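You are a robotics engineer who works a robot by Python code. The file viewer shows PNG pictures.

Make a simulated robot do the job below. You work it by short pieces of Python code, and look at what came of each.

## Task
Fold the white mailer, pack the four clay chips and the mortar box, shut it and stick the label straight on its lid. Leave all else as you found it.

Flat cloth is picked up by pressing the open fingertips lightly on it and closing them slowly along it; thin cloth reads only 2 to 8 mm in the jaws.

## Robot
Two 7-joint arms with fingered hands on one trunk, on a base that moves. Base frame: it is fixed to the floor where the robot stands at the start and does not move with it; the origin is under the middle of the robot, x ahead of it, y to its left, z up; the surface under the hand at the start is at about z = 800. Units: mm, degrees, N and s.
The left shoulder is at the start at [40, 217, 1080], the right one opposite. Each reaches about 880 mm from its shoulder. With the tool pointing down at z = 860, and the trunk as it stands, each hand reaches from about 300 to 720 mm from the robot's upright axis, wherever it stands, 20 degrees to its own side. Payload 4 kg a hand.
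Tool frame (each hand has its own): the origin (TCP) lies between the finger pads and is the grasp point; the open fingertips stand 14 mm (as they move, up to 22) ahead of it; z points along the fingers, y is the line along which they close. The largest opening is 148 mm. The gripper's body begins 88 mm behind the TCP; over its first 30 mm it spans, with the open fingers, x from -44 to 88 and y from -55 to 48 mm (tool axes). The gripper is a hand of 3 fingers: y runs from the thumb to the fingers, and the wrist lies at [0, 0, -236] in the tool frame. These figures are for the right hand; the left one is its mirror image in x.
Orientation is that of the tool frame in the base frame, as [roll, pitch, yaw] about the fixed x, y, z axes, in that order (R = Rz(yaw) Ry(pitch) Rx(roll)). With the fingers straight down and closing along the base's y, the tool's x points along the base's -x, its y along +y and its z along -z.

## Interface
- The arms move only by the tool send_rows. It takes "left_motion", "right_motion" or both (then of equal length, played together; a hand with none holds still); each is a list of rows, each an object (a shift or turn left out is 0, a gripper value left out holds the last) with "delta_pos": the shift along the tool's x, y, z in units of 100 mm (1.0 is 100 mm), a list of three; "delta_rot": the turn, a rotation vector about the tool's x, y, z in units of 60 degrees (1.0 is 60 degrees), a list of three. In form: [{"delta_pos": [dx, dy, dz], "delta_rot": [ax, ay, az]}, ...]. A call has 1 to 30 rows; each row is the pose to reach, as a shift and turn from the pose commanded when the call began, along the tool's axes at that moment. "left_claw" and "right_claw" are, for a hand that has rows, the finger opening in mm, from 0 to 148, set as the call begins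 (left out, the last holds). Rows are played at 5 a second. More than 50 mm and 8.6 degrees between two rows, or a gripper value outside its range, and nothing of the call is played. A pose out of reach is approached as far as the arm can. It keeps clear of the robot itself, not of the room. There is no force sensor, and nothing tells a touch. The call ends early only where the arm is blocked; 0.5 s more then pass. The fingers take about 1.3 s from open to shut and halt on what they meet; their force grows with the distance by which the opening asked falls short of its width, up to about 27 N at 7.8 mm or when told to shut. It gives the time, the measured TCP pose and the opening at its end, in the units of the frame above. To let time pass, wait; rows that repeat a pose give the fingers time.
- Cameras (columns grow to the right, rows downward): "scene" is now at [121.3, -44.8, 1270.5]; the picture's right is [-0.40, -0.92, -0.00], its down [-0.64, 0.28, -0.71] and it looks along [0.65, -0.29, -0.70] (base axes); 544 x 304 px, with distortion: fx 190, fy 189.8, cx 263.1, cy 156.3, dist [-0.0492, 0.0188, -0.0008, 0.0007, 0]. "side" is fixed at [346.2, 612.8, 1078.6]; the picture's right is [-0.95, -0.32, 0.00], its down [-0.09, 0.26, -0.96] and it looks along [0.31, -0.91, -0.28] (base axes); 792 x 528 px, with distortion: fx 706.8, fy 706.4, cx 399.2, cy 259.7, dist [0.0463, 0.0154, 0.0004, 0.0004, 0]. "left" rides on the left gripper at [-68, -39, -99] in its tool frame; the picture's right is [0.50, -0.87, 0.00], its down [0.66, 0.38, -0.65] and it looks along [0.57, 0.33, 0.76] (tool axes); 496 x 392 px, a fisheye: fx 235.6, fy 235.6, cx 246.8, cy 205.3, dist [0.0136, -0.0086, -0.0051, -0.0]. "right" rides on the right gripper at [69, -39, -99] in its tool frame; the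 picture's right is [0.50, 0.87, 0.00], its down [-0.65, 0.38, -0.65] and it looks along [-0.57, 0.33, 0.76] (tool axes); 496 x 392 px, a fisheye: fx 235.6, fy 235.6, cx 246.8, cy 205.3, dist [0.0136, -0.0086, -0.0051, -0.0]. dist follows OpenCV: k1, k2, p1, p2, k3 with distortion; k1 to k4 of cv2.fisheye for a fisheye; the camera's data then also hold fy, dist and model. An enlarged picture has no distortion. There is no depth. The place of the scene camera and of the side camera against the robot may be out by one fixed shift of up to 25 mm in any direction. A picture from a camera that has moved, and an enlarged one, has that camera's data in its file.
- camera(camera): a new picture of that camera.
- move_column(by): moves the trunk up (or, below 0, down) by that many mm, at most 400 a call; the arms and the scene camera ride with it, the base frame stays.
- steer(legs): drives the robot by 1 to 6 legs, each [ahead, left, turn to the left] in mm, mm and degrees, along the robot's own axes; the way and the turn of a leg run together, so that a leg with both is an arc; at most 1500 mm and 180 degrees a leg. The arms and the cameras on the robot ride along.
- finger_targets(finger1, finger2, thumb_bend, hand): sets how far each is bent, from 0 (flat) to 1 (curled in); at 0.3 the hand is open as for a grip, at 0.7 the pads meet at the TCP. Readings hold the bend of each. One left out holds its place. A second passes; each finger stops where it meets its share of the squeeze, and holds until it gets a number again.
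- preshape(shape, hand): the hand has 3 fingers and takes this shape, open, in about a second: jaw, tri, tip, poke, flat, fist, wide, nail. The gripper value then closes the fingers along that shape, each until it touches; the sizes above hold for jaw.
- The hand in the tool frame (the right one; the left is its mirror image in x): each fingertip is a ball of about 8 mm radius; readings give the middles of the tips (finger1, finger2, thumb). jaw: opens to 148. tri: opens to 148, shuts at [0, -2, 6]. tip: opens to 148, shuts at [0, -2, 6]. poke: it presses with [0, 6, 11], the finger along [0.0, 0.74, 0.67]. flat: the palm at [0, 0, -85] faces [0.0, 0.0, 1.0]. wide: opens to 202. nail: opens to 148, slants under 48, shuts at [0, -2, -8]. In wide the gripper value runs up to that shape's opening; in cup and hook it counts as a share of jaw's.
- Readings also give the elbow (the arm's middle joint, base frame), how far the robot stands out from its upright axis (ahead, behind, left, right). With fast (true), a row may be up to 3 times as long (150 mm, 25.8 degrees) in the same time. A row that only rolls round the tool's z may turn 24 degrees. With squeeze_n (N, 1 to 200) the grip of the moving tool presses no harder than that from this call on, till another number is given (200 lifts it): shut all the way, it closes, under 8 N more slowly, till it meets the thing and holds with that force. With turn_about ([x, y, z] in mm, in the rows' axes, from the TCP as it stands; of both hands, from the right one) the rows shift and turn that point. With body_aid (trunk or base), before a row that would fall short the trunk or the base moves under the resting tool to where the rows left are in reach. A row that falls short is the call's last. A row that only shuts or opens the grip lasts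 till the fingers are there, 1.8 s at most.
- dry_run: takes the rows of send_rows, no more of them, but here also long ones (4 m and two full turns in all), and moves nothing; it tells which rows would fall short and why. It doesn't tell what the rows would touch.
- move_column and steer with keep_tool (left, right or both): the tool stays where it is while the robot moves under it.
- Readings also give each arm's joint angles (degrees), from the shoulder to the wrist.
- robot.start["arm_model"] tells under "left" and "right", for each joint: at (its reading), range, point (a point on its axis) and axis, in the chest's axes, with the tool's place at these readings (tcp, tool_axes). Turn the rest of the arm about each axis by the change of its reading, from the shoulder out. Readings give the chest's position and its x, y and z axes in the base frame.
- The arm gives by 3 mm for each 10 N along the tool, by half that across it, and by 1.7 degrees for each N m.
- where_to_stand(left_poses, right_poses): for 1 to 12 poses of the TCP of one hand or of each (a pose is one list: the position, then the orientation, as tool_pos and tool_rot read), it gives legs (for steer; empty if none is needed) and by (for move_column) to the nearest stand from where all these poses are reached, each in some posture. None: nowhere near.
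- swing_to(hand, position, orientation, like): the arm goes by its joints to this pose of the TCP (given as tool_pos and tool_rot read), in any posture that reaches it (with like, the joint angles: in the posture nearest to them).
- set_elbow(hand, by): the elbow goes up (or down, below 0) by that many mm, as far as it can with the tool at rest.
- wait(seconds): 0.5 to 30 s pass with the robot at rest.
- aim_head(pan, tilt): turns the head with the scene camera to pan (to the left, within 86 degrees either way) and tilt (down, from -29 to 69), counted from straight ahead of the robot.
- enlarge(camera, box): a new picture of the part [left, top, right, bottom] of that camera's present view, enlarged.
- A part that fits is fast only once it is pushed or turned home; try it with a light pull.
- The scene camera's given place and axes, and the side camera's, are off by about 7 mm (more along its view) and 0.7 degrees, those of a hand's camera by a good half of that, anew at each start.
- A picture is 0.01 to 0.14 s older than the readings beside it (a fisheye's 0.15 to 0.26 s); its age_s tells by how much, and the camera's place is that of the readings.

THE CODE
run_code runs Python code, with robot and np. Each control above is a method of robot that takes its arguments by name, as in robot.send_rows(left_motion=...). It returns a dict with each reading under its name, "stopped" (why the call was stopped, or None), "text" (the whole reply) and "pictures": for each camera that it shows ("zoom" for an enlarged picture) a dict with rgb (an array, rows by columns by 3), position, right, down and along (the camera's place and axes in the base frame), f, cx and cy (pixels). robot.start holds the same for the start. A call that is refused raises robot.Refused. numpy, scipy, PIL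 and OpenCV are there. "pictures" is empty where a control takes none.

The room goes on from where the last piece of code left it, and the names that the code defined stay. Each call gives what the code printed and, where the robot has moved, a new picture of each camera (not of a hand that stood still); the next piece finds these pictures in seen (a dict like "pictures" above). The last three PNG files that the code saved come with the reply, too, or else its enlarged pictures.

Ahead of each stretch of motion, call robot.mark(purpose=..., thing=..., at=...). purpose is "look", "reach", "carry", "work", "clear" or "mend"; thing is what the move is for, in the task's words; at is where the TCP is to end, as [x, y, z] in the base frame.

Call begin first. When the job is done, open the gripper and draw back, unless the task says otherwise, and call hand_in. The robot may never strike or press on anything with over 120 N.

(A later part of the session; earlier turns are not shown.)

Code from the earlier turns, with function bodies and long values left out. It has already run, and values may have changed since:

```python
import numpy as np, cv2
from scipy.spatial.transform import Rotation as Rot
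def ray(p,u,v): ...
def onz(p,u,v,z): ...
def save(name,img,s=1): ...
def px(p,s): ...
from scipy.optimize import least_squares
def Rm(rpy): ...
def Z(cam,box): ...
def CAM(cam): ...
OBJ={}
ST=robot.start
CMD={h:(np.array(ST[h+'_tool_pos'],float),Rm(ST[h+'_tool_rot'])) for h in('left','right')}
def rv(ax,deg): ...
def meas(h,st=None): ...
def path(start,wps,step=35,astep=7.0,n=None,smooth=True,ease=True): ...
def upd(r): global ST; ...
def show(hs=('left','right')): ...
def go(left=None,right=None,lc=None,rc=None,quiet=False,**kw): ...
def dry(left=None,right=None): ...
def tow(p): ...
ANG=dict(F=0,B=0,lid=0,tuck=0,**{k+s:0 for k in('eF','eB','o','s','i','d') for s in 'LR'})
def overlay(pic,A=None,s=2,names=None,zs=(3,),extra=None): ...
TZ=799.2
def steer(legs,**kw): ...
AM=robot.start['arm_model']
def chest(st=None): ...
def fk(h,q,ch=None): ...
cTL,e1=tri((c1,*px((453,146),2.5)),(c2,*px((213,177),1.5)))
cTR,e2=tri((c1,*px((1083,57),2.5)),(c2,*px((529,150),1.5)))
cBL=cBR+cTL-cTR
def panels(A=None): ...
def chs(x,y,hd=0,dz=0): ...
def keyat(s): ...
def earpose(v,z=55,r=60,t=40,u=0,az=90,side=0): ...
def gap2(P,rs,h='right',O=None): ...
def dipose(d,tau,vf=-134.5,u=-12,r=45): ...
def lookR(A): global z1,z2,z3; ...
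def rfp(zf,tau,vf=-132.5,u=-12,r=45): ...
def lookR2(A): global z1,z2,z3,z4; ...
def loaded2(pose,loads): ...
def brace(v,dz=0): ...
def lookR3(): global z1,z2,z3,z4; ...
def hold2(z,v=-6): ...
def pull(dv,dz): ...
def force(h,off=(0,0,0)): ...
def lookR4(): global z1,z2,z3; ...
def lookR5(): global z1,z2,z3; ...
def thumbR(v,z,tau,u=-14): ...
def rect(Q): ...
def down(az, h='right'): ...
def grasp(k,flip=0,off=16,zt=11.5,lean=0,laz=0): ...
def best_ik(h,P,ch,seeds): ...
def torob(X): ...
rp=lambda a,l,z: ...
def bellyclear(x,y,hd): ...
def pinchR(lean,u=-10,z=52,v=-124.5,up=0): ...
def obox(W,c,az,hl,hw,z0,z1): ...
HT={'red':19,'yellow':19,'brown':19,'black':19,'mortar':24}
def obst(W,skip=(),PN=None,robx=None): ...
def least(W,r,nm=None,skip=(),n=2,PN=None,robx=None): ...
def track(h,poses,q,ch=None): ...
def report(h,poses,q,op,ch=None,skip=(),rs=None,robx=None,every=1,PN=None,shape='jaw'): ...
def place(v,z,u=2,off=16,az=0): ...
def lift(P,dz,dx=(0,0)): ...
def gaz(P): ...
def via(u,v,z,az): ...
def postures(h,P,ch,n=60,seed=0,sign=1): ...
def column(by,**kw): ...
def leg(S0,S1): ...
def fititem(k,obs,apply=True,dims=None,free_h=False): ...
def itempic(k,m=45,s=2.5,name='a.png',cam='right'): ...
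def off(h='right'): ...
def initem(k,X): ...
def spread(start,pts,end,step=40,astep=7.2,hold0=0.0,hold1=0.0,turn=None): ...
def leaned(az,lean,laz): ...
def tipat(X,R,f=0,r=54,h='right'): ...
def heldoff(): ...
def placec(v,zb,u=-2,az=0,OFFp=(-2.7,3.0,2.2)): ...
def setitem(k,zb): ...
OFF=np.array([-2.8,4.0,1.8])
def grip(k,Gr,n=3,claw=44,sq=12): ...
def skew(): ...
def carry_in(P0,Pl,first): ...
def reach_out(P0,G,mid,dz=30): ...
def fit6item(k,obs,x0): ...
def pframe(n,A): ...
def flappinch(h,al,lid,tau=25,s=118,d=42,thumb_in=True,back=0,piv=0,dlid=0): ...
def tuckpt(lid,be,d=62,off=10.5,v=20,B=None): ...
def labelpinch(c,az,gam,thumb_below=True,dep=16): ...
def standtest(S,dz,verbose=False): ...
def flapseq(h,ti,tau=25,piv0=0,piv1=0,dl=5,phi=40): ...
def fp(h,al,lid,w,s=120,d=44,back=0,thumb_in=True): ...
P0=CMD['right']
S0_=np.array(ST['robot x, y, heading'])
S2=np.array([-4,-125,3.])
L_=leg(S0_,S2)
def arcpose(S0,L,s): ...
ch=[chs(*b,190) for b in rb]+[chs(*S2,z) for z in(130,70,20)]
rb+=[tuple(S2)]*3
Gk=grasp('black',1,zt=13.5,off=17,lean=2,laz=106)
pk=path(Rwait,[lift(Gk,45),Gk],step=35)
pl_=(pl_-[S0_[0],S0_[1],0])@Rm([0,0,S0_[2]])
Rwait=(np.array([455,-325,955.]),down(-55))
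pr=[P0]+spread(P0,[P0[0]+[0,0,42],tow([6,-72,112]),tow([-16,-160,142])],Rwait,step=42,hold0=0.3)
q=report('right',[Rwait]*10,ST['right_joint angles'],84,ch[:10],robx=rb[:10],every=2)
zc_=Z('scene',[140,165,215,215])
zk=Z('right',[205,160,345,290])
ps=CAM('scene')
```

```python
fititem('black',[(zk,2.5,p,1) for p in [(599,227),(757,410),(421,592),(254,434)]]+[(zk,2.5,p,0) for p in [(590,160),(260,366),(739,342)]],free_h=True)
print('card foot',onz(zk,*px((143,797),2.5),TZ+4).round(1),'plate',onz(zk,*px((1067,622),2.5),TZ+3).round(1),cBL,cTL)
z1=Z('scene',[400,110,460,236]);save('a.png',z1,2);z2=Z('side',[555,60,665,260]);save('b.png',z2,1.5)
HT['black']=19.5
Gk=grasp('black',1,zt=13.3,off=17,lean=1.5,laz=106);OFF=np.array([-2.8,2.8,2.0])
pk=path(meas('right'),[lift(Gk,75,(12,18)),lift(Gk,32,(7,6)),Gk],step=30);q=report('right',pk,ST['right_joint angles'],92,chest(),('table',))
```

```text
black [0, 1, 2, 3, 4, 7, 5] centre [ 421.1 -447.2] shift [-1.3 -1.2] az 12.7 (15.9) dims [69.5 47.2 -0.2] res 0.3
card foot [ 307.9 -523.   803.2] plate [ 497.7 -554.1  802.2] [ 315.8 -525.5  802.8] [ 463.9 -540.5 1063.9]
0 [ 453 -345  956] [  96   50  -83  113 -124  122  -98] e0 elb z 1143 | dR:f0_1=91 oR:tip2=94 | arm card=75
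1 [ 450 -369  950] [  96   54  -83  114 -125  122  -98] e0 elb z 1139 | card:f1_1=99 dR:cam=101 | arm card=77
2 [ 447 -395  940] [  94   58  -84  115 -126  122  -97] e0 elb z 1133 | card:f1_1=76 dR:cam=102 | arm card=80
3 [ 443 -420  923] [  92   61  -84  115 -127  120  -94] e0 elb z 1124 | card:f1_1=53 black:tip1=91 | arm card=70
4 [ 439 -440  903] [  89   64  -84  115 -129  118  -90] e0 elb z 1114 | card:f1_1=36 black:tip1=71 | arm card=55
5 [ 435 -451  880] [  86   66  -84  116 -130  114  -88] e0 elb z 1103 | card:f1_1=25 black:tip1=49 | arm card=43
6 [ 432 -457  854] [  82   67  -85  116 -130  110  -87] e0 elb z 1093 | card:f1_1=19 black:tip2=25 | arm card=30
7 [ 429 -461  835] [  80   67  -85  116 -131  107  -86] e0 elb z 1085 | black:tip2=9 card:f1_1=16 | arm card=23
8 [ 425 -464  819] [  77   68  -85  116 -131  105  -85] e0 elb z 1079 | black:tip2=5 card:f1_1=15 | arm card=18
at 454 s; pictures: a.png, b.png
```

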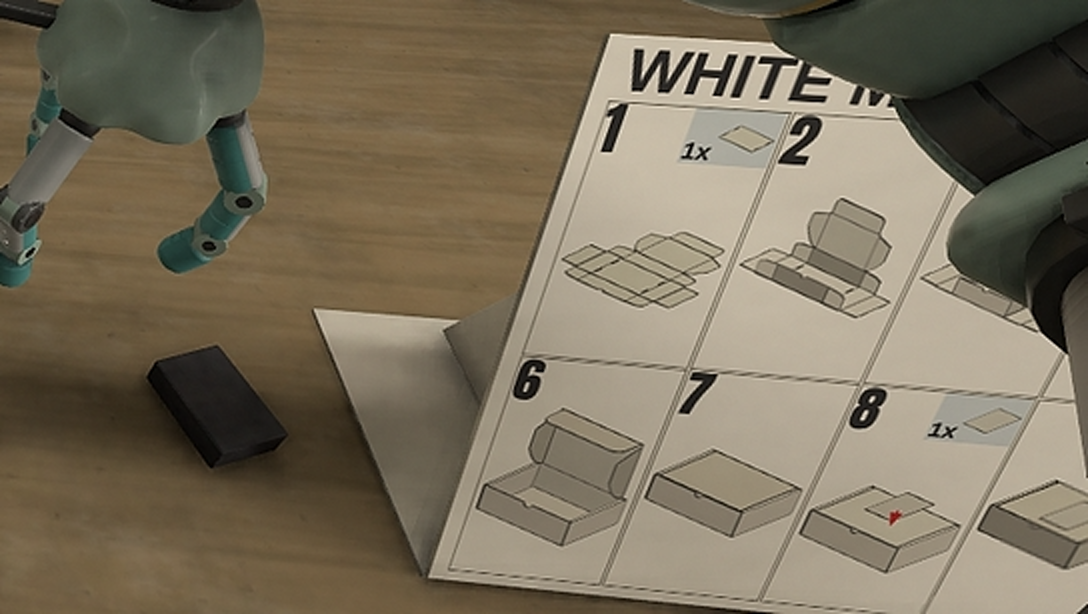

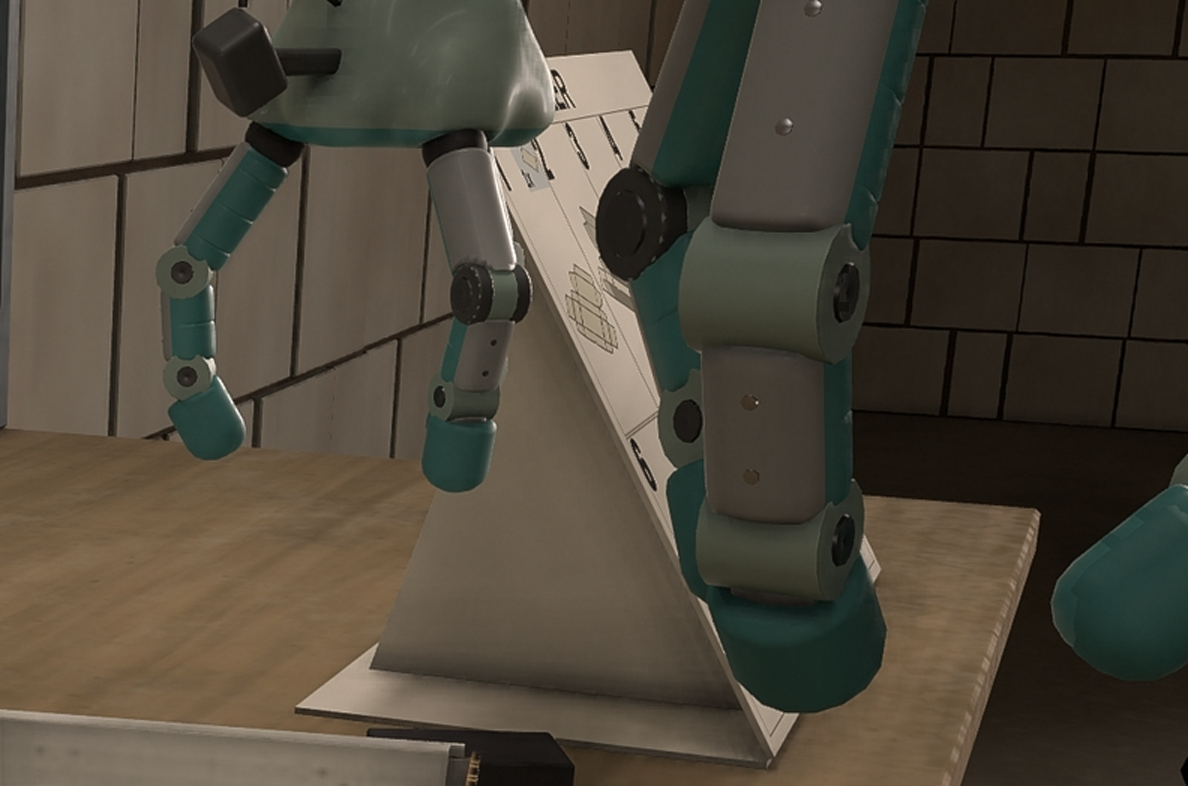

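```python
pd=CAM('side');o_,d_=ray(pd,571.3,76.3);n_=np.cross(np.array([497.7-307.9,-554.1+523,0]),[0,0,1.]);X=o_+d_*((np.array([307.9,-523,803])-o_)@n_)/(d_@n_);print('card top corner',X.round(1))
sh=X-cTL;cTR=cTR+sh*[1,0,1];cTL=X;cBL=np.array([307.9,-523,802.8])
pk=path(meas('right'),[lift(Gk,80,(10,16)),lift(Gk,34,(6,5))],step=30);q=report('right',pk+[Gk],ST['right_joint angles'],92,chest(),('table',))
robot.mark(purpose='reach',thing='black clay chip',at=[float(v) for v in Gk[0]])
r=go(right=[(p[0]-OFF,p[1]) for p in pk],rc=92);print(ST['right_elbow'])
zr=itempic('black',s=2)
z1=Z('scene',[360,60,500,236]);save('b.png',z1,2.5)
```

```text
card top corner [ 463.8 -548.5 1064.8]
0 [ 453 -346  957] [  96   50  -83  113 -124  123  -98] e0 elb z 1144 | dR:f0_1=91 oR:tip2=95 | arm card=77
1 [ 449 -370  952] [  96   54  -83  114 -125  123  -98] e0 elb z 1140 | dR:cam=103 card:f1_1=106 | arm card=79
2 [ 445 -398  942] [  95   58  -84  115 -126  122  -97] e0 elb z 1134 | card:f1_1=80 dR:cam=106 | arm card=83
3 [ 440 -424  927] [  93   62  -84  115 -127  120  -95] e0 elb z 1125 | card:f1_1=57 black:tip1=94 | arm card=74
4 [ 436 -442  908] [  90   65  -84  116 -128  118  -91] e0 elb z 1116 | card:f1_1=42 black:tip1=76 | arm card=61
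5 [ 434 -451  890] [  87   66  -84  116 -129  116  -89] e0 elb z 1108 | card:f1_1=33 black:tip1=59 | arm card=51
6 [ 432 -457  871] [  85   67  -84  116 -130  113  -88] e0 elb z 1100 | card:f1_1=27 black:tip2=40 | arm card=42
7 [ 431 -459  853] [  82   67  -85  116 -130  110  -87] e0 elb z 1093 | black:tip2=24 card:f1_1=25 | arm card=35
8 [ 425 -464  819] [  77   68  -86  116 -131  105  -84] e0 elb z 1079 | black:tip2=5 card:f1_1=25 | arm card=23
t 456.0
right pos [ 430.4 -458.4  851.5] err [-3.2  3.1  0.6] aerr 0.4 open 92.4 q [82.3, 67.5, -84.9, 117.2, -130.0, 109.3, -85.6] 
   tips(box) [[-24.4, -372.8, 46.6], [-115.9, -390.0, 47.3], [-84.5, -302.1, 45.5]]
[230.2, -656.8, 1092.5]
at 456 s; pictures: scene, right, side, a.png, b.png
```

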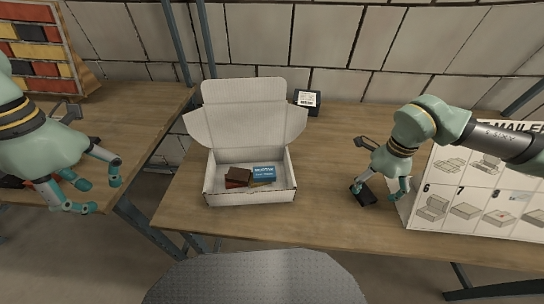

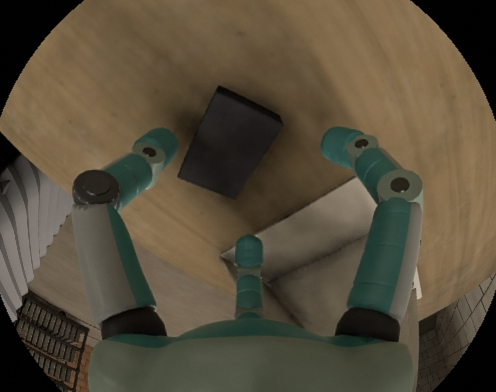

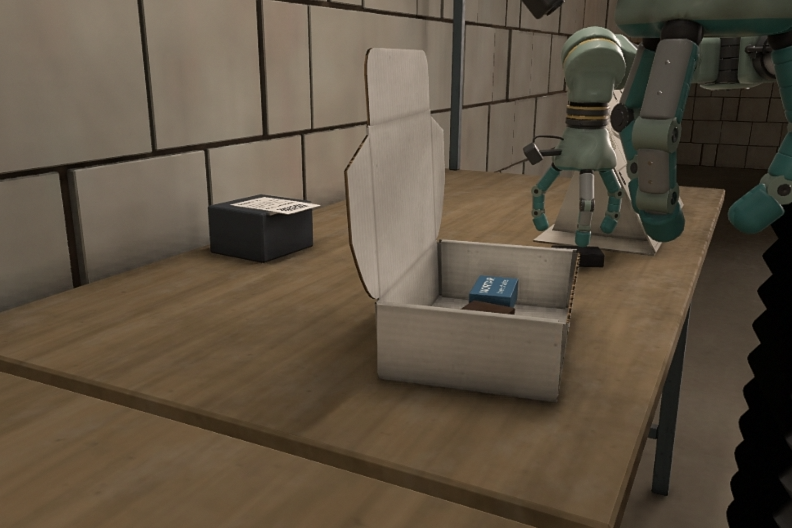

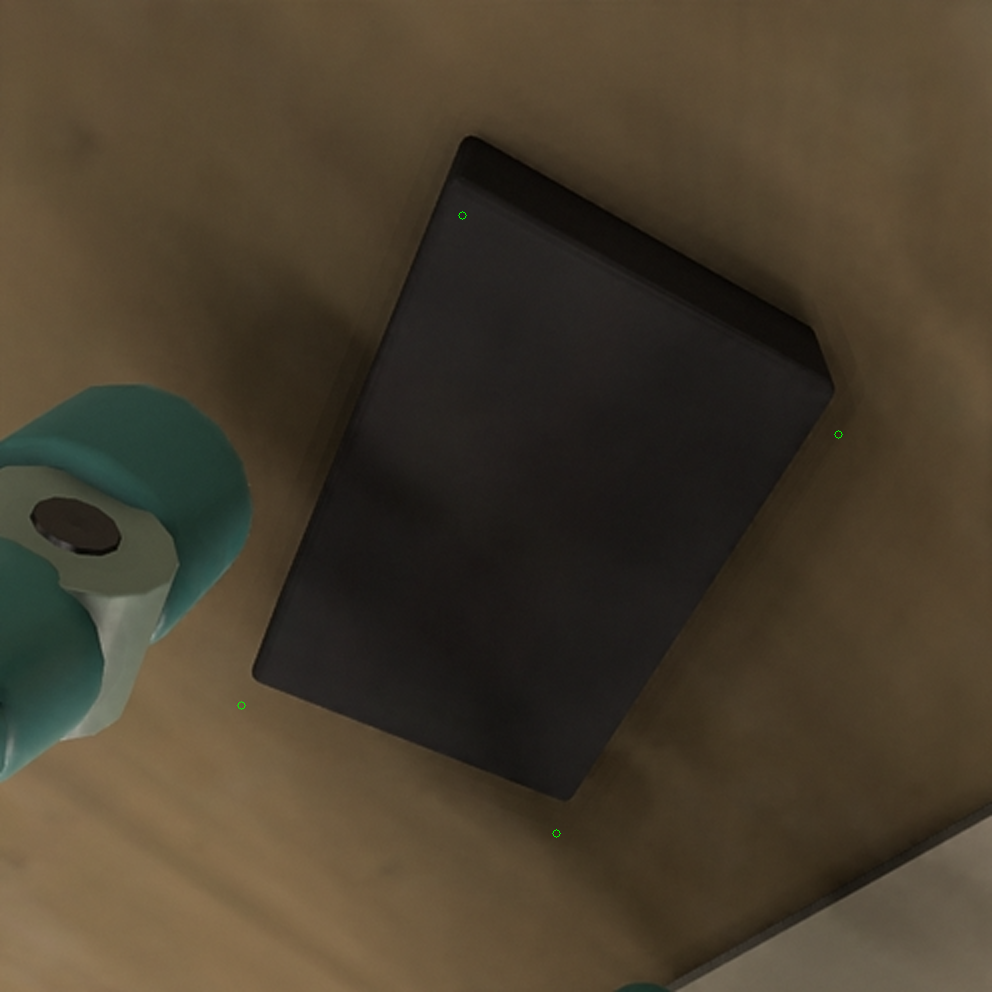

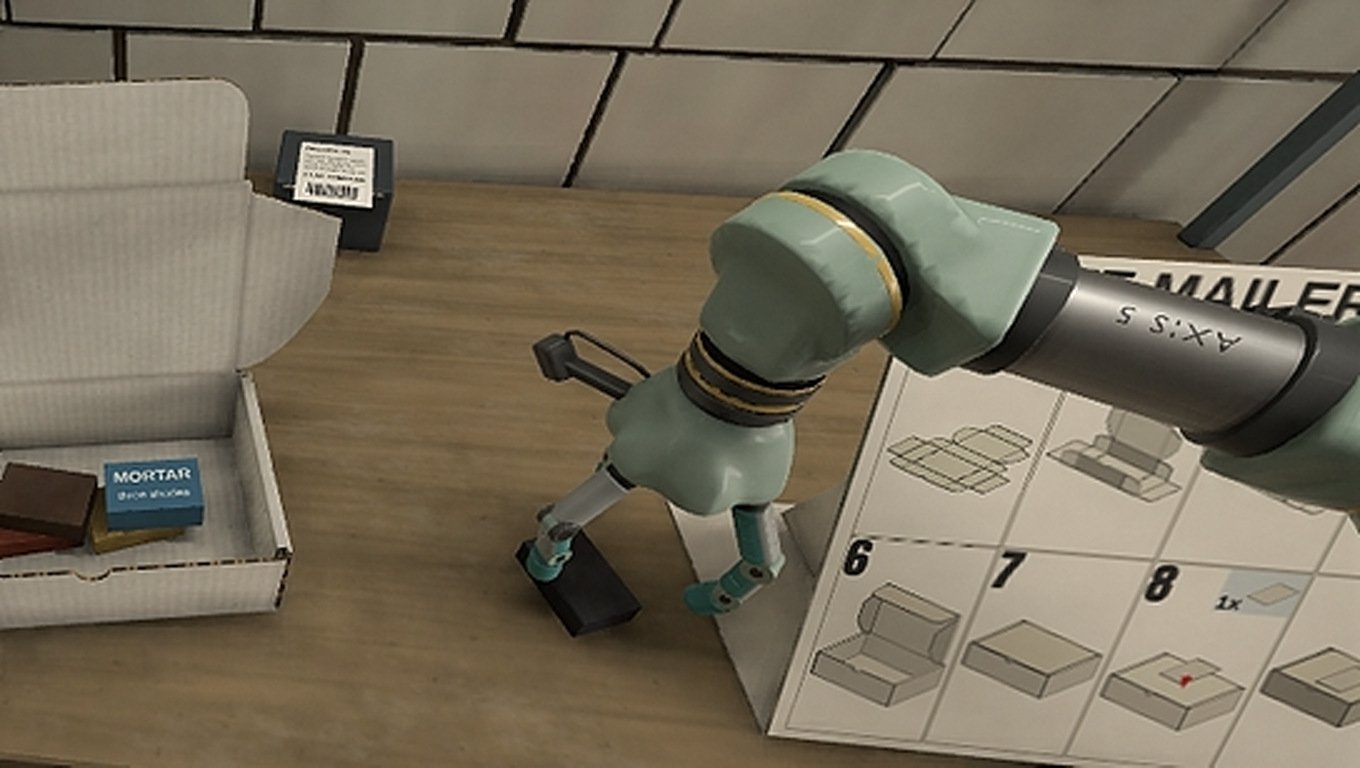

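```python
fititem('black',[(zr,2,p,1) for p in [(455,176),(835,388),(569,802),(250,677)]]+[(zr,2,p,0) for p in [(468,134),(812,325)]],free_h=True)
Gk=grasp('black',1,zt=13.0,off=17,lean=0.8,laz=106)
grip('black',Gk,n=3)
zc_=Z('scene',[195,135,305,215]);save('a.png',zc_,2.5)
```

```text
black [0, 1, 2, 3, 4, 5] centre [ 425.1 -444.4] shift [3.9 2.8] az 14.5 (12.7) dims [67.8 46.  -0.9] res 0.4
[[ 46.3 -42.1  13.6]
 [-46.8 -42.9  14.4]
 [ -0.4  38.1  13.4]]
t 458.6
right pos [ 428.8 -459.7  818.5] err [-3.7  4.1  0.6] aerr 0.4 open 55.9 q [77.8, 67.5, -85.6, 116.3, -130.6, 103.9, -85.4] 
   tips(box) [[-51.1, -369.3, 15.3], [-95.1, -378.4, 15.3], [-86.5, -315.5, 12.6]]
[[ 22.2 -34.1  15.3]
 [-22.7 -33.8  15.3]
 [ -1.2  25.9  12.6]] [[22.4, 18.3, 4.2], [-22.5, 18.1, 4.1], [-1.1, -41.7, 6.3]] [0.6, 0.6, 0.53]
at 459 s; pictures: scene, right, side, a.png
```

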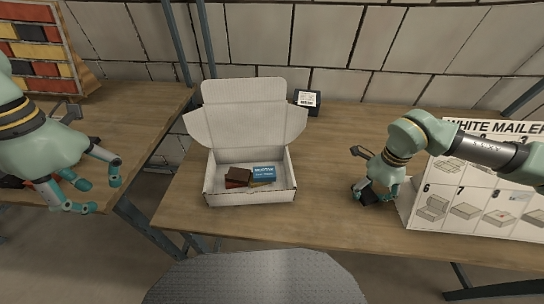

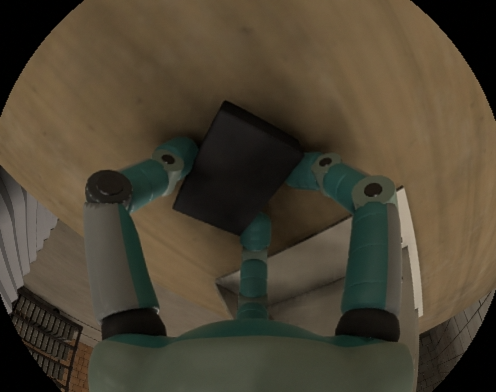

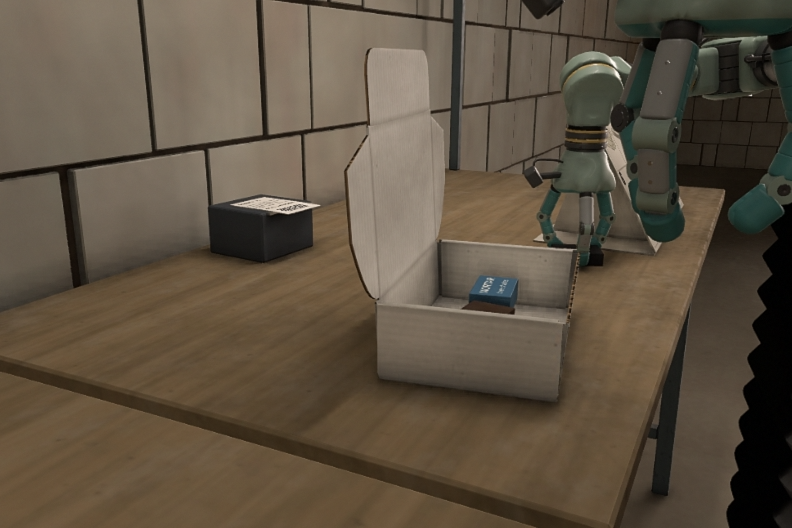

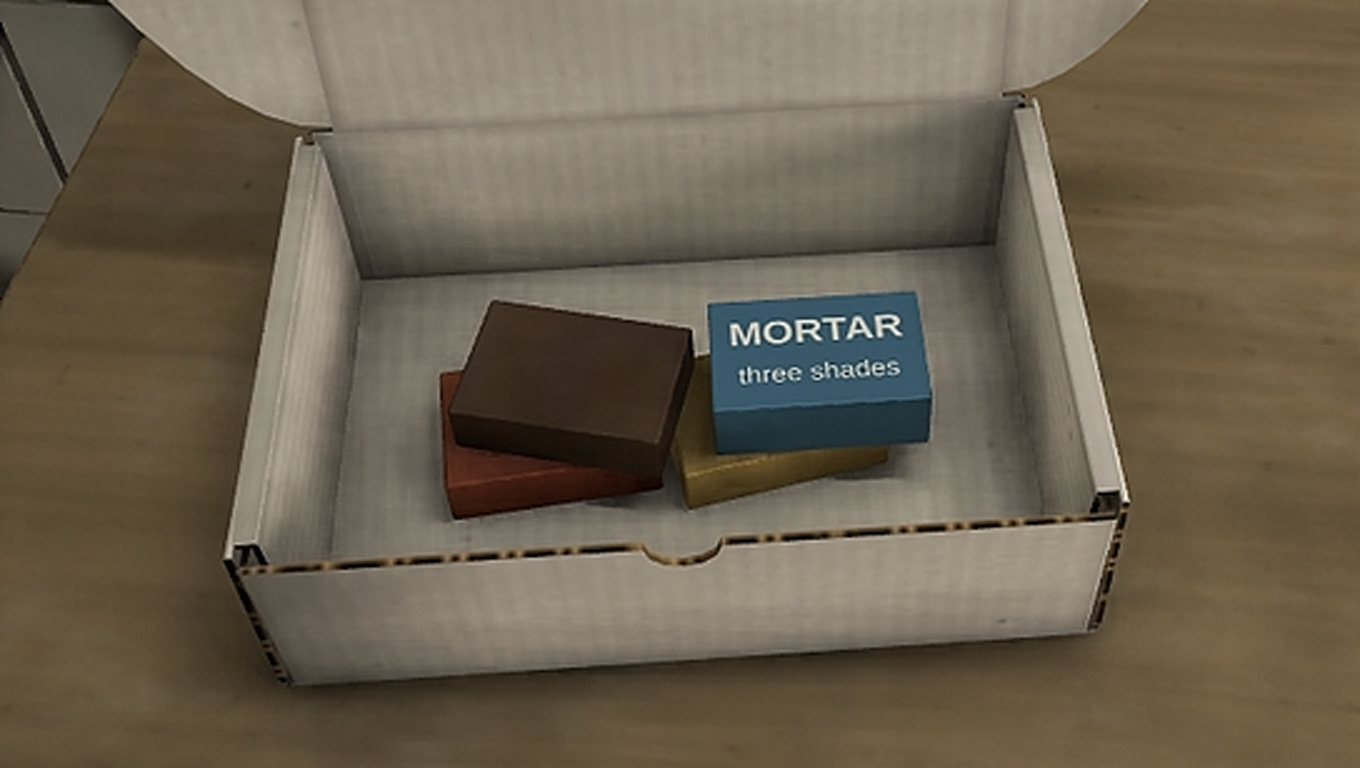

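```python
Pl=placec(37,42.8,u=0,az=-3,OFFp=(-3.3,3.4,1.6))
P0=CMD['right']
pc=spread(P0,[P0[0]+[5,12,42],tow([-28,-250,122]),tow([-2,-130,148]),tow([10,5,130]),Pl[0]+[0,-3,40]],Pl,step=42,hold0=0.08,hold1=0.2);print(len(pc))
q=report('right',[(p[0]+OFF,p[1]) for p in pc],ST['right_joint angles'],0,chest(),('table','black','base'),rs=[29,29,43])
dry(right=pc);
```

```text
16
0 [ 431 -459  836] [  80   67  -85  115 -130  107  -87] e0 elb z 1086 | card:f1_1=38 dR:cam=135 | arm card=27
1 [ 433 -453  853] [  83   66  -86  115 -129  109  -92] e0 elb z 1094 | card:f1_1=39 dR:cam=129 | arm card=35
2 [ 437 -444  870] [  86   65  -86  115 -128  111  -97] e0 elb z 1102 | card:f1_1=44 dR:cam=122 | arm card=42
3 [ 446 -421  889] [  89   61  -87  115 -127  114 -102] e0 elb z 1112 | card:f1_1=65 dR:cam=105 | arm card=53
4 [ 459 -386  908] [  92   55  -87  113 -126  116 -106] e0 elb z 1123 | dR:cam=89 card:f1_1=98 | arm card=61
5 [ 470 -347  924] [  94   49  -87  110 -125  117 -110] e0 elb z 1134 | dR:f0_1=78 oR:f2_2=89 | arm card=58
6 [ 479 -307  936] [  96   43  -87  107 -123  117 -114] e0 elb z 1144 | dR:f0_1=51 oR:tip2=67 | arm card=61
7 [ 487 -263  946] [  97   36  -87  104 -122  117 -117] e0 elb z 1153 | dR:f0_1=44 lid:f0_1=48 | arm card=55
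8 [ 491 -218  949] [  98   29  -88  100 -122  116 -121] e0 elb z 1158 | lid:f0_1=41 dR:f0_1=48 | arm card=62
9 [ 493 -172  946] [  97   23  -88   96 -121  115 -125] e0 elb z 1158 | lid:f0_1=41 tuck:palm=49 | arm tuck=77
10 [ 495 -130  941] [  97   17  -89   92 -121  114 -129] e0 elb z 1157 | lid:f0_1=42 tuck:palm=46 | arm tuck=71
11 [496 -97 933] [  96   11  -89   87 -121  113 -133] e0 elb z 1154 | lid:palm=41 tuck:palm=41 | arm tuck=63
12 [500 -72 911] [  95    8  -90   83 -121  110 -137] e0 elb z 1141 | lid:palm=35 tuck:palm=40 | arm tuck=48
13 [501 -66 890] [  92    7  -91   82 -122  109 -136] e0 elb z 1127 | lid:palm=33 mortar:tip1=34 | arm tuck=39
14 [501 -65 875] [  91    6  -92   82 -123  107 -135] e0 elb z 1116 | brown:tip0=19 mortar:tip1=21 | arm tuck=35
15 [501 -64 862] [  89    6  -92   82 -124  106 -135] e0 elb z 1108 | brown:tip0=6 mortar:f1_2=13 | arm tuck=34
every row is in reach
right fingertips at the last pose, as now bent (base frame): [[518.0, -43.0, 859.0], [518.0, -87.0, 858.0], [459.0, -64.0, 856.0]]
at 459 s; pictures: scene, side
```

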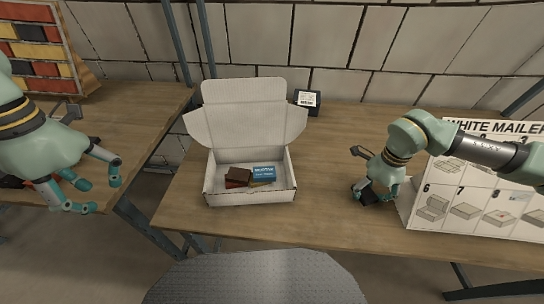

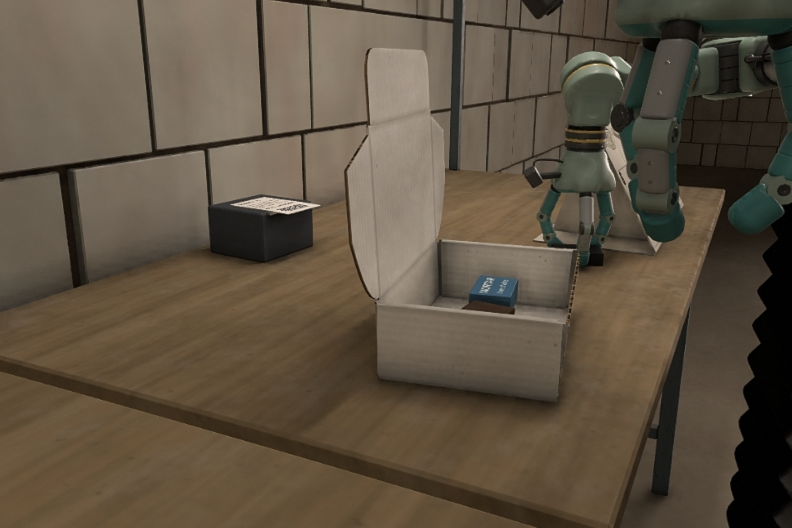

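```python
robot.mark(purpose='carry',thing='black clay chip',at=[float(v) for v in Pl[0]])
zt0=heldoff()[1]
r=go(right=pc);print(ST['right_fingertips'],'height over start',meas('right')[0][2]-TZ-zt0,ST['right_elbow'])
zs=Z('side',[410,230,560,340]);save('a.png',zs,1.5)
```

```text
t 462.9
right pos [499.4 -63.8 862.5] err [-3.9  3.4  2.8] aerr 0.4 open 57.1 q [89.4, 7.0, -91.2, 83.7, -124.7, 106.9, -134.1] 
   tips(box) [[28.1, 58.8, 59.8], [26.1, 13.3, 60.0], [-31.1, 39.5, 57.1]]
[[23.2, 15.8, 3.7], [-22.3, 16.2, 3.2], [0.8, -42.3, 6.1]] height over start 44.0 [413.3, -334.6, 1109.6]
at 463 s; pictures: scene, right, side, a.png
```

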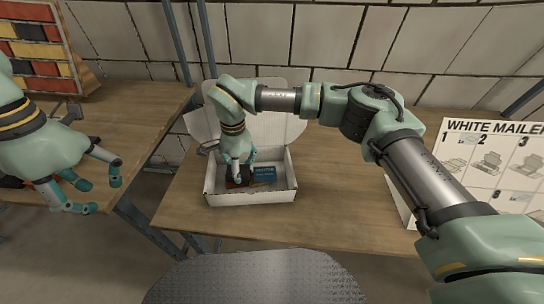

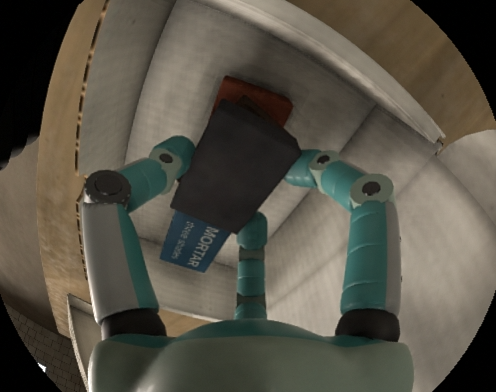

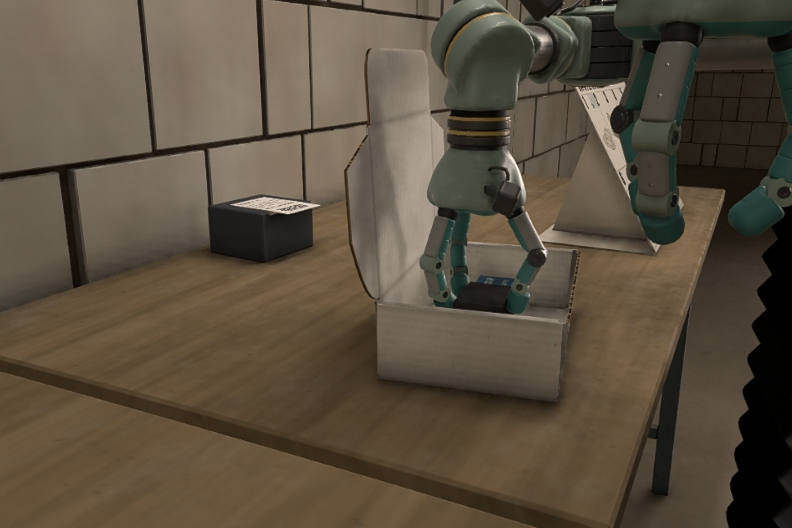

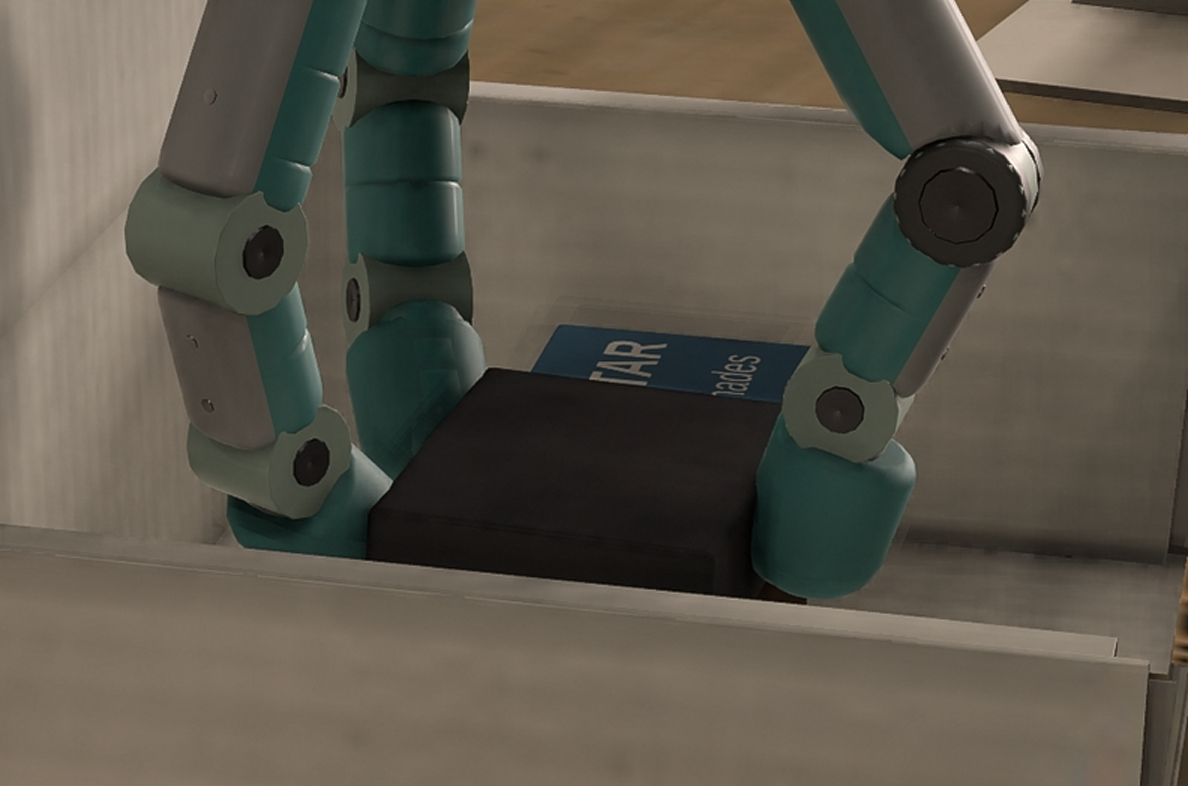

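```python
setitem('black',42.4)
OFFS={'right':np.array([-3.2,2.5,2.2]),'left':np.array([-2.5,0.5,0.3])}
def cmd(h,P): return (P[0]-OFFS[h],P[1])
def real(h,P): return (P[0]+OFFS[h],P[1])
def lead(h,P,deg):
    g=1 if h=='left' else -1;R=rv(-P[1][:,2],g*deg)@P[1];c=P[0]+P[1]@[0,-3.3,6];return (c-R@[0,-3.3,6],R)
W0=(8,34)
def pre(h,back): return lead(h,fp(h,0,ANG['lid'],W0,back=back)[0],9)
PR=meas('right');PL=meas('left')
aR=[PR]*3+spread(PR,[PR[0]+[0,0,36],tow([5,-50,150]),tow([35,-170,228])],pre('right',50),step=36,hold0=0.15)
aL=spread(PL,[tow([0,240,246])],pre('left',50),step=22,astep=7.6)
print(len(aR),len(aL))
qR=report('right',aR+[pre('right',0)],ST['right_joint angles'],76,chest(),('table','base'),every=2)
qL=report('left',aL+[pre('left',0)],ST['left_joint angles'],70,chest(),('table','base'),every=2)
def wkey(al,lid):
    a=al/96;l=lid/41;return (W0[0]+(19-W0[0])*a+(36-19)*l,W0[1]+(20-W0[1])*a+2*l)
fold=[(a,-0.5) for a in np.linspace(0,96,14)[1:]]+[(96,l) for l in np.linspace(-0.5,41,10)[1:]]
def foldpose(h,a,l): return lead(h,fp(h,a,l,wkey(a,max(l,0)))[0],9*max(0,1-a/25))
for h,q in(('right',qR),('left',qL)):
    for a,l in fold[1::3]+fold[-1:]:
        q=report(h,[foldpose(h,a,l)],q,0,chest(),('dL','dR'),rs=[13,13,13],PN=panels({'dL':a,'dR':a,'lid':l}))
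dry(right=[cmd('right',p) for p in aR+[pre('right',0)]+[foldpose('right',*k) for k in fold]],left=[cmd('left',p) for p in aL+[pre('left',0)]+[foldpose('left',*k) for k in fold]]);
```

```text
black box [-2.  37.1 61.9]
16 20
0 [499 -64 862] [  89    7  -91   83 -125  106 -135] e0 elb z 1106 | black:tip2=2 mortar:tip1=7 | arm tuck=36
2 [499 -64 862] [  89    7  -91   83 -125  106 -135] e0 elb z 1106 | black:tip2=2 mortar:tip1=7 | arm tuck=36
4 [499 -64 894] [  92    7  -90   83 -123  109 -136] e0 elb z 1127 | black:tip2=21 lid:palm=34 | arm tuck=42
6 [498 -99 926] [  93   16  -85   91 -121  108 -134] e0 elb z 1133 | lid:f0_1=39 tuck:palm=41 | arm tuck=60
8 [ 499 -176  966] [  94   30  -80  100 -117  108 -137] e0 elb z 1140 | lid:f0_1=45 tuck:f0_1=45 | arm card=49
10 [ 519 -250 1014] [  96   41  -76   97 -110  108 -148] e0 elb z 1151 | tuck:f0_1=32 lid:f0_2=34 | arm card=62
12 [ 545 -277 1032] [  94   45  -73   90 -107  107 -154] e0 elb z 1145 | dR:tip0=26 lid:tip0=30 | arm card=66
14 [ 576 -286 1037] [  92   44  -70   82 -104  104 -159] e0 elb z 1136 | dR:tip0=34 tuck:tip0=39 | arm card=55
16 [ 595 -258  997] [  86   41  -69   80 -103   97 -157] e0 elb z 1107 | dR:tip1=17 lid:tip0=27 | arm card=25
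0 [ 336  179 1016] [ 117   62  -93  129 -109  120  -34] e0 elb z 1199 | other:tip0=130 oL:tip2=179 | arm other=283
2 [ 357  174 1023] [ 117   62  -93  126 -109  117  -43] e0 elb z 1200 | other:tip0=139 oL:tip2=178 | arm other=284
4 [ 383  168 1031] [ 117   61  -92  123 -109  113  -54] e0 elb z 1201 | other:tip0=149 oL:tip2=178 | arm other=282
6 [ 412  161 1038] [ 116   60  -92  119 -108  108  -66] e0 elb z 1200 | other:tip1=155 dL:tip0=157 | arm other=278
8 [ 444  151 1043] [ 114   58  -91  113 -106  103  -79] e0 elb z 1198 | dL:tip0=122 other:tip1=156 | arm tuck=268
10 [ 476  140 1045] [ 111   56  -90  107 -103   98  -93] e0 elb z 1193 | dL:tip0=89 lid:tip0=133 | arm tuck=255
12 [ 506  129 1045] [ 108   54  -89  101 -100   94 -107] e0 elb z 1187 | dL:tip0=63 lid:tip0=104 | arm tuck=240
14 [ 531  117 1044] [ 106   51  -88   94  -96   91 -122] e0 elb z 1181 | dL:tip0=48 lid:tip0=81 | arm tuck=228
16 [ 551  107 1042] [ 103   48  -87   88  -93   91 -137] e0 elb z 1174 | dL:tip0=44 lid:tip0=65 | arm tuck=217
18 [ 567   98 1039] [ 102   45  -86   81  -90   91 -152] e0 elb z 1169 | dL:tip1=41 lid:tip0=53 | arm tuck=209
20 [581  66 997] [  96   42  -86   80  -89   86 -155] e0 elb z 1145 | dL:tip1=15 lid:tip0=26 | arm tuck=160
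0 [ 585 -258  998] [  86   42  -68   85 -106   97 -145] e0 elb z 1107 | lid:f0_2=26 tuck:f0_2=34 | arm card=29
0 [ 569 -251  999] [  86   43  -67   93 -111   97 -123] e0 elb z 1106 | lid:f0_2=24 tuck:f0_2=32 | arm card=35
0 [ 556 -240 1000] [  85   43  -65   99 -118   99  -97] e0 elb z 1103 | lid:f0_2=23 tuck:f0_2=32 | arm card=39
0 [ 548 -224 1000] [  85   40  -64  104 -125  103  -72] e0 elb z 1100 | lid:f0_2=22 tuck:f0_2=31 | arm card=32
0 [ 537 -213  997] [  83   39  -62  110 -132  105  -53] e0 elb z 1091 | lid:f0_2=21 tuck:cam=24 | arm card=26
0 [ 509 -214  983] [  79   43  -61  122 -137  103  -46] e0 elb z 1072 | tuck:cam=17 lid:f0_2=20 | arm card=26
0 [ 485 -216  962] [  73   46  -61  132 -145  100  -40] e0 elb z 1051 | lid:f0_2=19 tuck:cam=19 | arm card=27
0 [ 472 -216  946] [  70   47  -62  138 -152   98  -37] e0 elb z 1035 | tuck:palm=17 lid:f0_2=18 | arm card=27
0 [571  64 998] [  97   43  -86   85  -92   84 -143] e0 elb z 1148 | lid:f0_2=26 tuck:f0_2=34 | arm tuck=158
0 [556  56 999] [  98   44  -86   93  -97   83 -119] e0 elb z 1153 | lid:f0_2=24 tuck:f0_2=32 | arm tuck=154
0 [ 544   44 1000] [  99   44  -86   99 -103   83  -92] e0 elb z 1157 | lid:f0_2=23 tuck:f0_2=32 | arm tuck=149
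0 [ 537   28 1000] [  99   42  -85  103 -110   85  -64] e0 elb z 1159 | lid:f0_2=22 tuck:f0_2=31 | arm tuck=143
0 [527  16 997] [  98   42  -84  109 -117   86  -43] e0 elb z 1155 | lid:f0_2=21 tuck:cam=24 | arm tuck=134
0 [499  14 983] [  95   45  -83  121 -125   83  -34] e0 elb z 1140 | tuck:cam=17 lid:f0_2=20 | arm tuck=122
0 [475  13 962] [  91   48  -84  132 -137   82  -26] e0 elb z 1121 | lid:f0_2=19 tuck:cam=19 | arm tuck=112
0 [462  13 946] [  88   50  -85  137 -146   82  -21] e0 elb z 1105 | tuck:palm=17 lid:f0_2=18 | arm tuck=107
every row is in reach
left fingertips at the last pose, as now bent (base frame): [[488.0, 29.0, 948.0], [445.0, 21.0, 920.0], [463.0, -15.0, 950.0]]
right fingertips at the last pose, as now bent (base frame): [[496.0, -231.0, 949.0], [458.0, -228.0, 924.0], [468.0, -176.0, 957.0]]
at 463 s; pictures: scene, side
```

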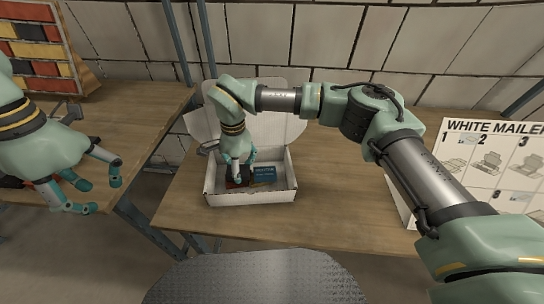

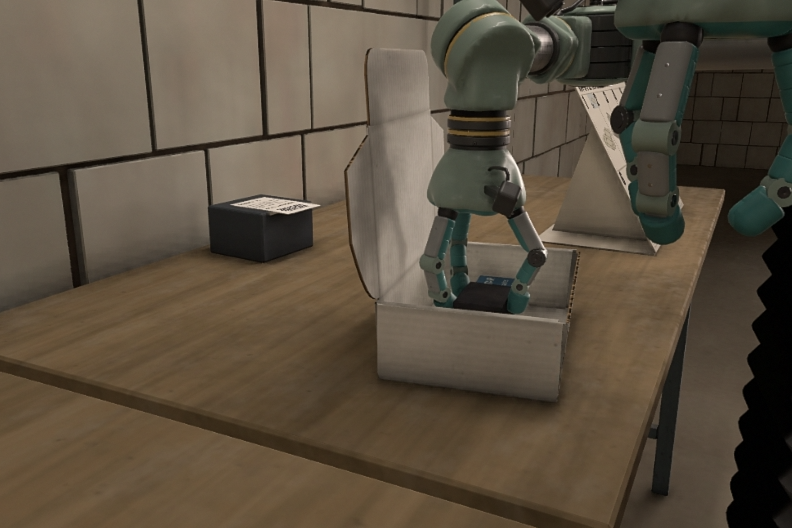

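```python
def withelbow(h,P,q,dz,ch=None):
    z0=fk(h,q,ch)[2][3][2]+dz;lim=np.array(AM[h]['range'])
    def res(x):
        p,R,pts=fk(h,x,ch);return np.r_[p-P[0],np.degrees(Rot.from_matrix(R.T@P[1]).as_rotvec())*3,(pts[3][2]-z0)*0.3]
    return least_squares(res,np.array(q,float),bounds=(lim[:,0],lim[:,1])).x
for dz in (60,90):
    q=withelbow('right',PR,ST['right_joint angles'],dz,chest());print(dz,q.round())
    q=report('right',aR+[pre('right',0)],q,76,chest(),('table','base'),every=4)
    for a,l in fold[3::6]+fold[-1:]: q=report('right',[foldpose('right',a,l)],q,0,chest(),('dL','dR'),rs=[13,13,13],PN=panels({'dL':a,'dR':a,'lid':l}))
```

```text
60 [ 100.    5. -109.   83. -103.   87. -128.]
0 [499 -64 862] [ 100    5 -109   83 -103   87 -128] e0 elb z 1169 | black:tip2=2 mortar:tip1=7 | arm tuck=36
4 [499 -64 894] [ 103    5 -107   83 -101   90 -129] e0 elb z 1189 | black:tip2=21 lid:palm=34 | arm tuck=42
8 [ 499 -176  966] [ 108   30 -101  100  -97   87 -132] e0 elb z 1211 | lid:f0_1=45 tuck:f0_1=45 | arm tuck=92
12 [ 545 -277 1032] [ 109   45  -97   90  -88   90 -152] e0 elb z 1204 | dR:tip0=26 lid:tip0=30 | arm card=113
16 [ 595 -258  997] [ 100   43  -93   80  -83   81 -156] e0 elb z 1164 | dR:tip1=17 lid:tip0=27 | arm card=64
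0 [ 574 -254  998] [ 103   45  -95   91  -89   78 -129] e0 elb z 1174 | lid:f0_2=25 tuck:f0_2=32 | arm card=78
0 [ 550 -230 1000] [ 104   44  -94  103 -101   77  -72] e0 elb z 1183 | lid:f0_2=22 tuck:f0_2=31 | arm card=93
0 [ 518 -214  988] [ 101   46  -91  118 -118   78  -34] e0 elb z 1169 | tuck:cam=19 lid:f0_2=20 | arm card=86
0 [ 472 -216  946] [  92   51  -91  138 -145   77  -18] e0 elb z 1125 | tuck:palm=17 lid:f0_2=18 | arm card=73
0 [ 472 -216  946] [  92   51  -91  138 -145   77  -18] e0 elb z 1125 | tuck:palm=17 lid:f0_2=18 | arm card=73
90 [ 106.    3. -118.   83.  -91.   78. -127.]
0 [499 -64 862] [ 106    3 -118   83  -91   78 -127] e0 elb z 1199 | black:tip2=2 mortar:tip1=7 | arm tuck=36
4 [499 -64 894] [ 109    3 -116   83  -90   81 -129] e0 elb z 1219 | black:tip2=21 lid:palm=34 | arm tuck=42
8 [ 499 -176  966] [ 115   28 -112  100  -87   77 -131] e0 elb z 1246 | lid:f0_1=45 tuck:f0_1=45 | arm tuck=92
12 [ 545 -277 1032] [ 117   44 -109   90  -78   83 -153] e0 elb z 1232 | dR:tip0=26 lid:tip0=30 | arm card=135
16 [ 595 -258  997] [ 107   42 -105   80  -73   75 -157] e0 elb z 1190 | dR:tip1=17 lid:tip0=27 | arm card=84
0 [ 574 -254  998] [ 111   44 -108   91  -78   69 -130] e0 elb z 1207 | lid:f0_2=25 tuck:f0_2=32 | arm card=102
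0 [ 550 -230 1000] [ 115   42 -110  103  -90   65  -71] e0 elb z 1229 | lid:f0_2=22 tuck:f0_2=31 | arm card=131
0 [ 518 -214  988] [ 114   44 -108  118 -110   64  -29] e0 elb z 1221 | tuck:cam=19 lid:f0_2=20 | arm tuck=126
0 [ 472 -216  946] [ 104   50 -106  138 -144   67   -8] e0 elb z 1171 | tuck:palm=17 lid:f0_2=18 | arm card=99
0 [ 472 -216  946] [ 104   50 -106  138 -144   67   -8] e0 elb z 1171 | tuck:palm=17 lid:f0_2=18 | arm card=99
at 463 s; pictures: none, as the robot has not moved
```

```python
P0=CMD['right'];robot.mark(purpose='clear',thing='black clay chip',at=[float(v) for v in P0[0]+[0,0,40]])
go(right=[P0,lift(P0,14),lift(P0,32),lift(P0,42)],rc=76,quiet=True)
robot.mark(purpose='reach',thing='dust flaps of the mailer lid',at=[float(v) for v in pre('right',0)[0]])
upd(robot.set_elbow(hand='right',by=75));print(ST['right_elbow'],ST['right_joint angles'],meas('right')[0]-CMD['right'][0])
PR=real('right',CMD['right']);PL=real('left',CMD['left'])
aL=spread(PL,[tow([0,240,246])],pre('left',48),step=22,astep=8.0)
aR=spread(PR,[tow([2,-50,156]),tow([33,-172,230])],pre('right',48),step=25)
print(len(aL),len(aR))
r=go(left=[cmd('left',p) for p in aL],right=[cmd('right',p) for p in aR],lc=72);print(ST['right_elbow'])
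pl=CAM('left');pr_=CAM('right')
save('a.png',overlay(pl,s=2.5,names=['lid','dL','tuck'],zs=(3,)));save('b.png',overlay(pr_,s=2.5,names=['lid','dR','tuck'],zs=(3,)))
```

```text
[399.3, -318.5, 1212.8] [108.2, 4.3, -111.6, 83.5, -94.1, 86.3, -129.4] [-2.8  2.5  2.3]
20 17
t 471.5
left pos [ 574.9   94.  1034.1] err [-1.8  2.2 -1.8] aerr 0.4 open 71.7 q [100.3, 45.1, -85.2, 79.6, -88.9, 91.8, -158.4] 
   tips(box) [[124.0, 162.9, 252.1], [107.5, 222.8, 208.5], [51.2, 176.6, 230.9]]
right pos [ 590.3 -284.5 1035.2] err [-3.7  3.5  1.2] aerr 0.3 open 75.8 q [108.5, 45.1, -99.0, 80.3, -77.9, 84.0, -158.7] 
   tips(box) [[122.6, -159.4, 253.9], [107.6, -222.7, 208.1], [48.1, -174.7, 232.5]]
[326.3, -562.8, 1195.6]
at 471 s; pictures: scene, right, left, side, a.png, b.png
```

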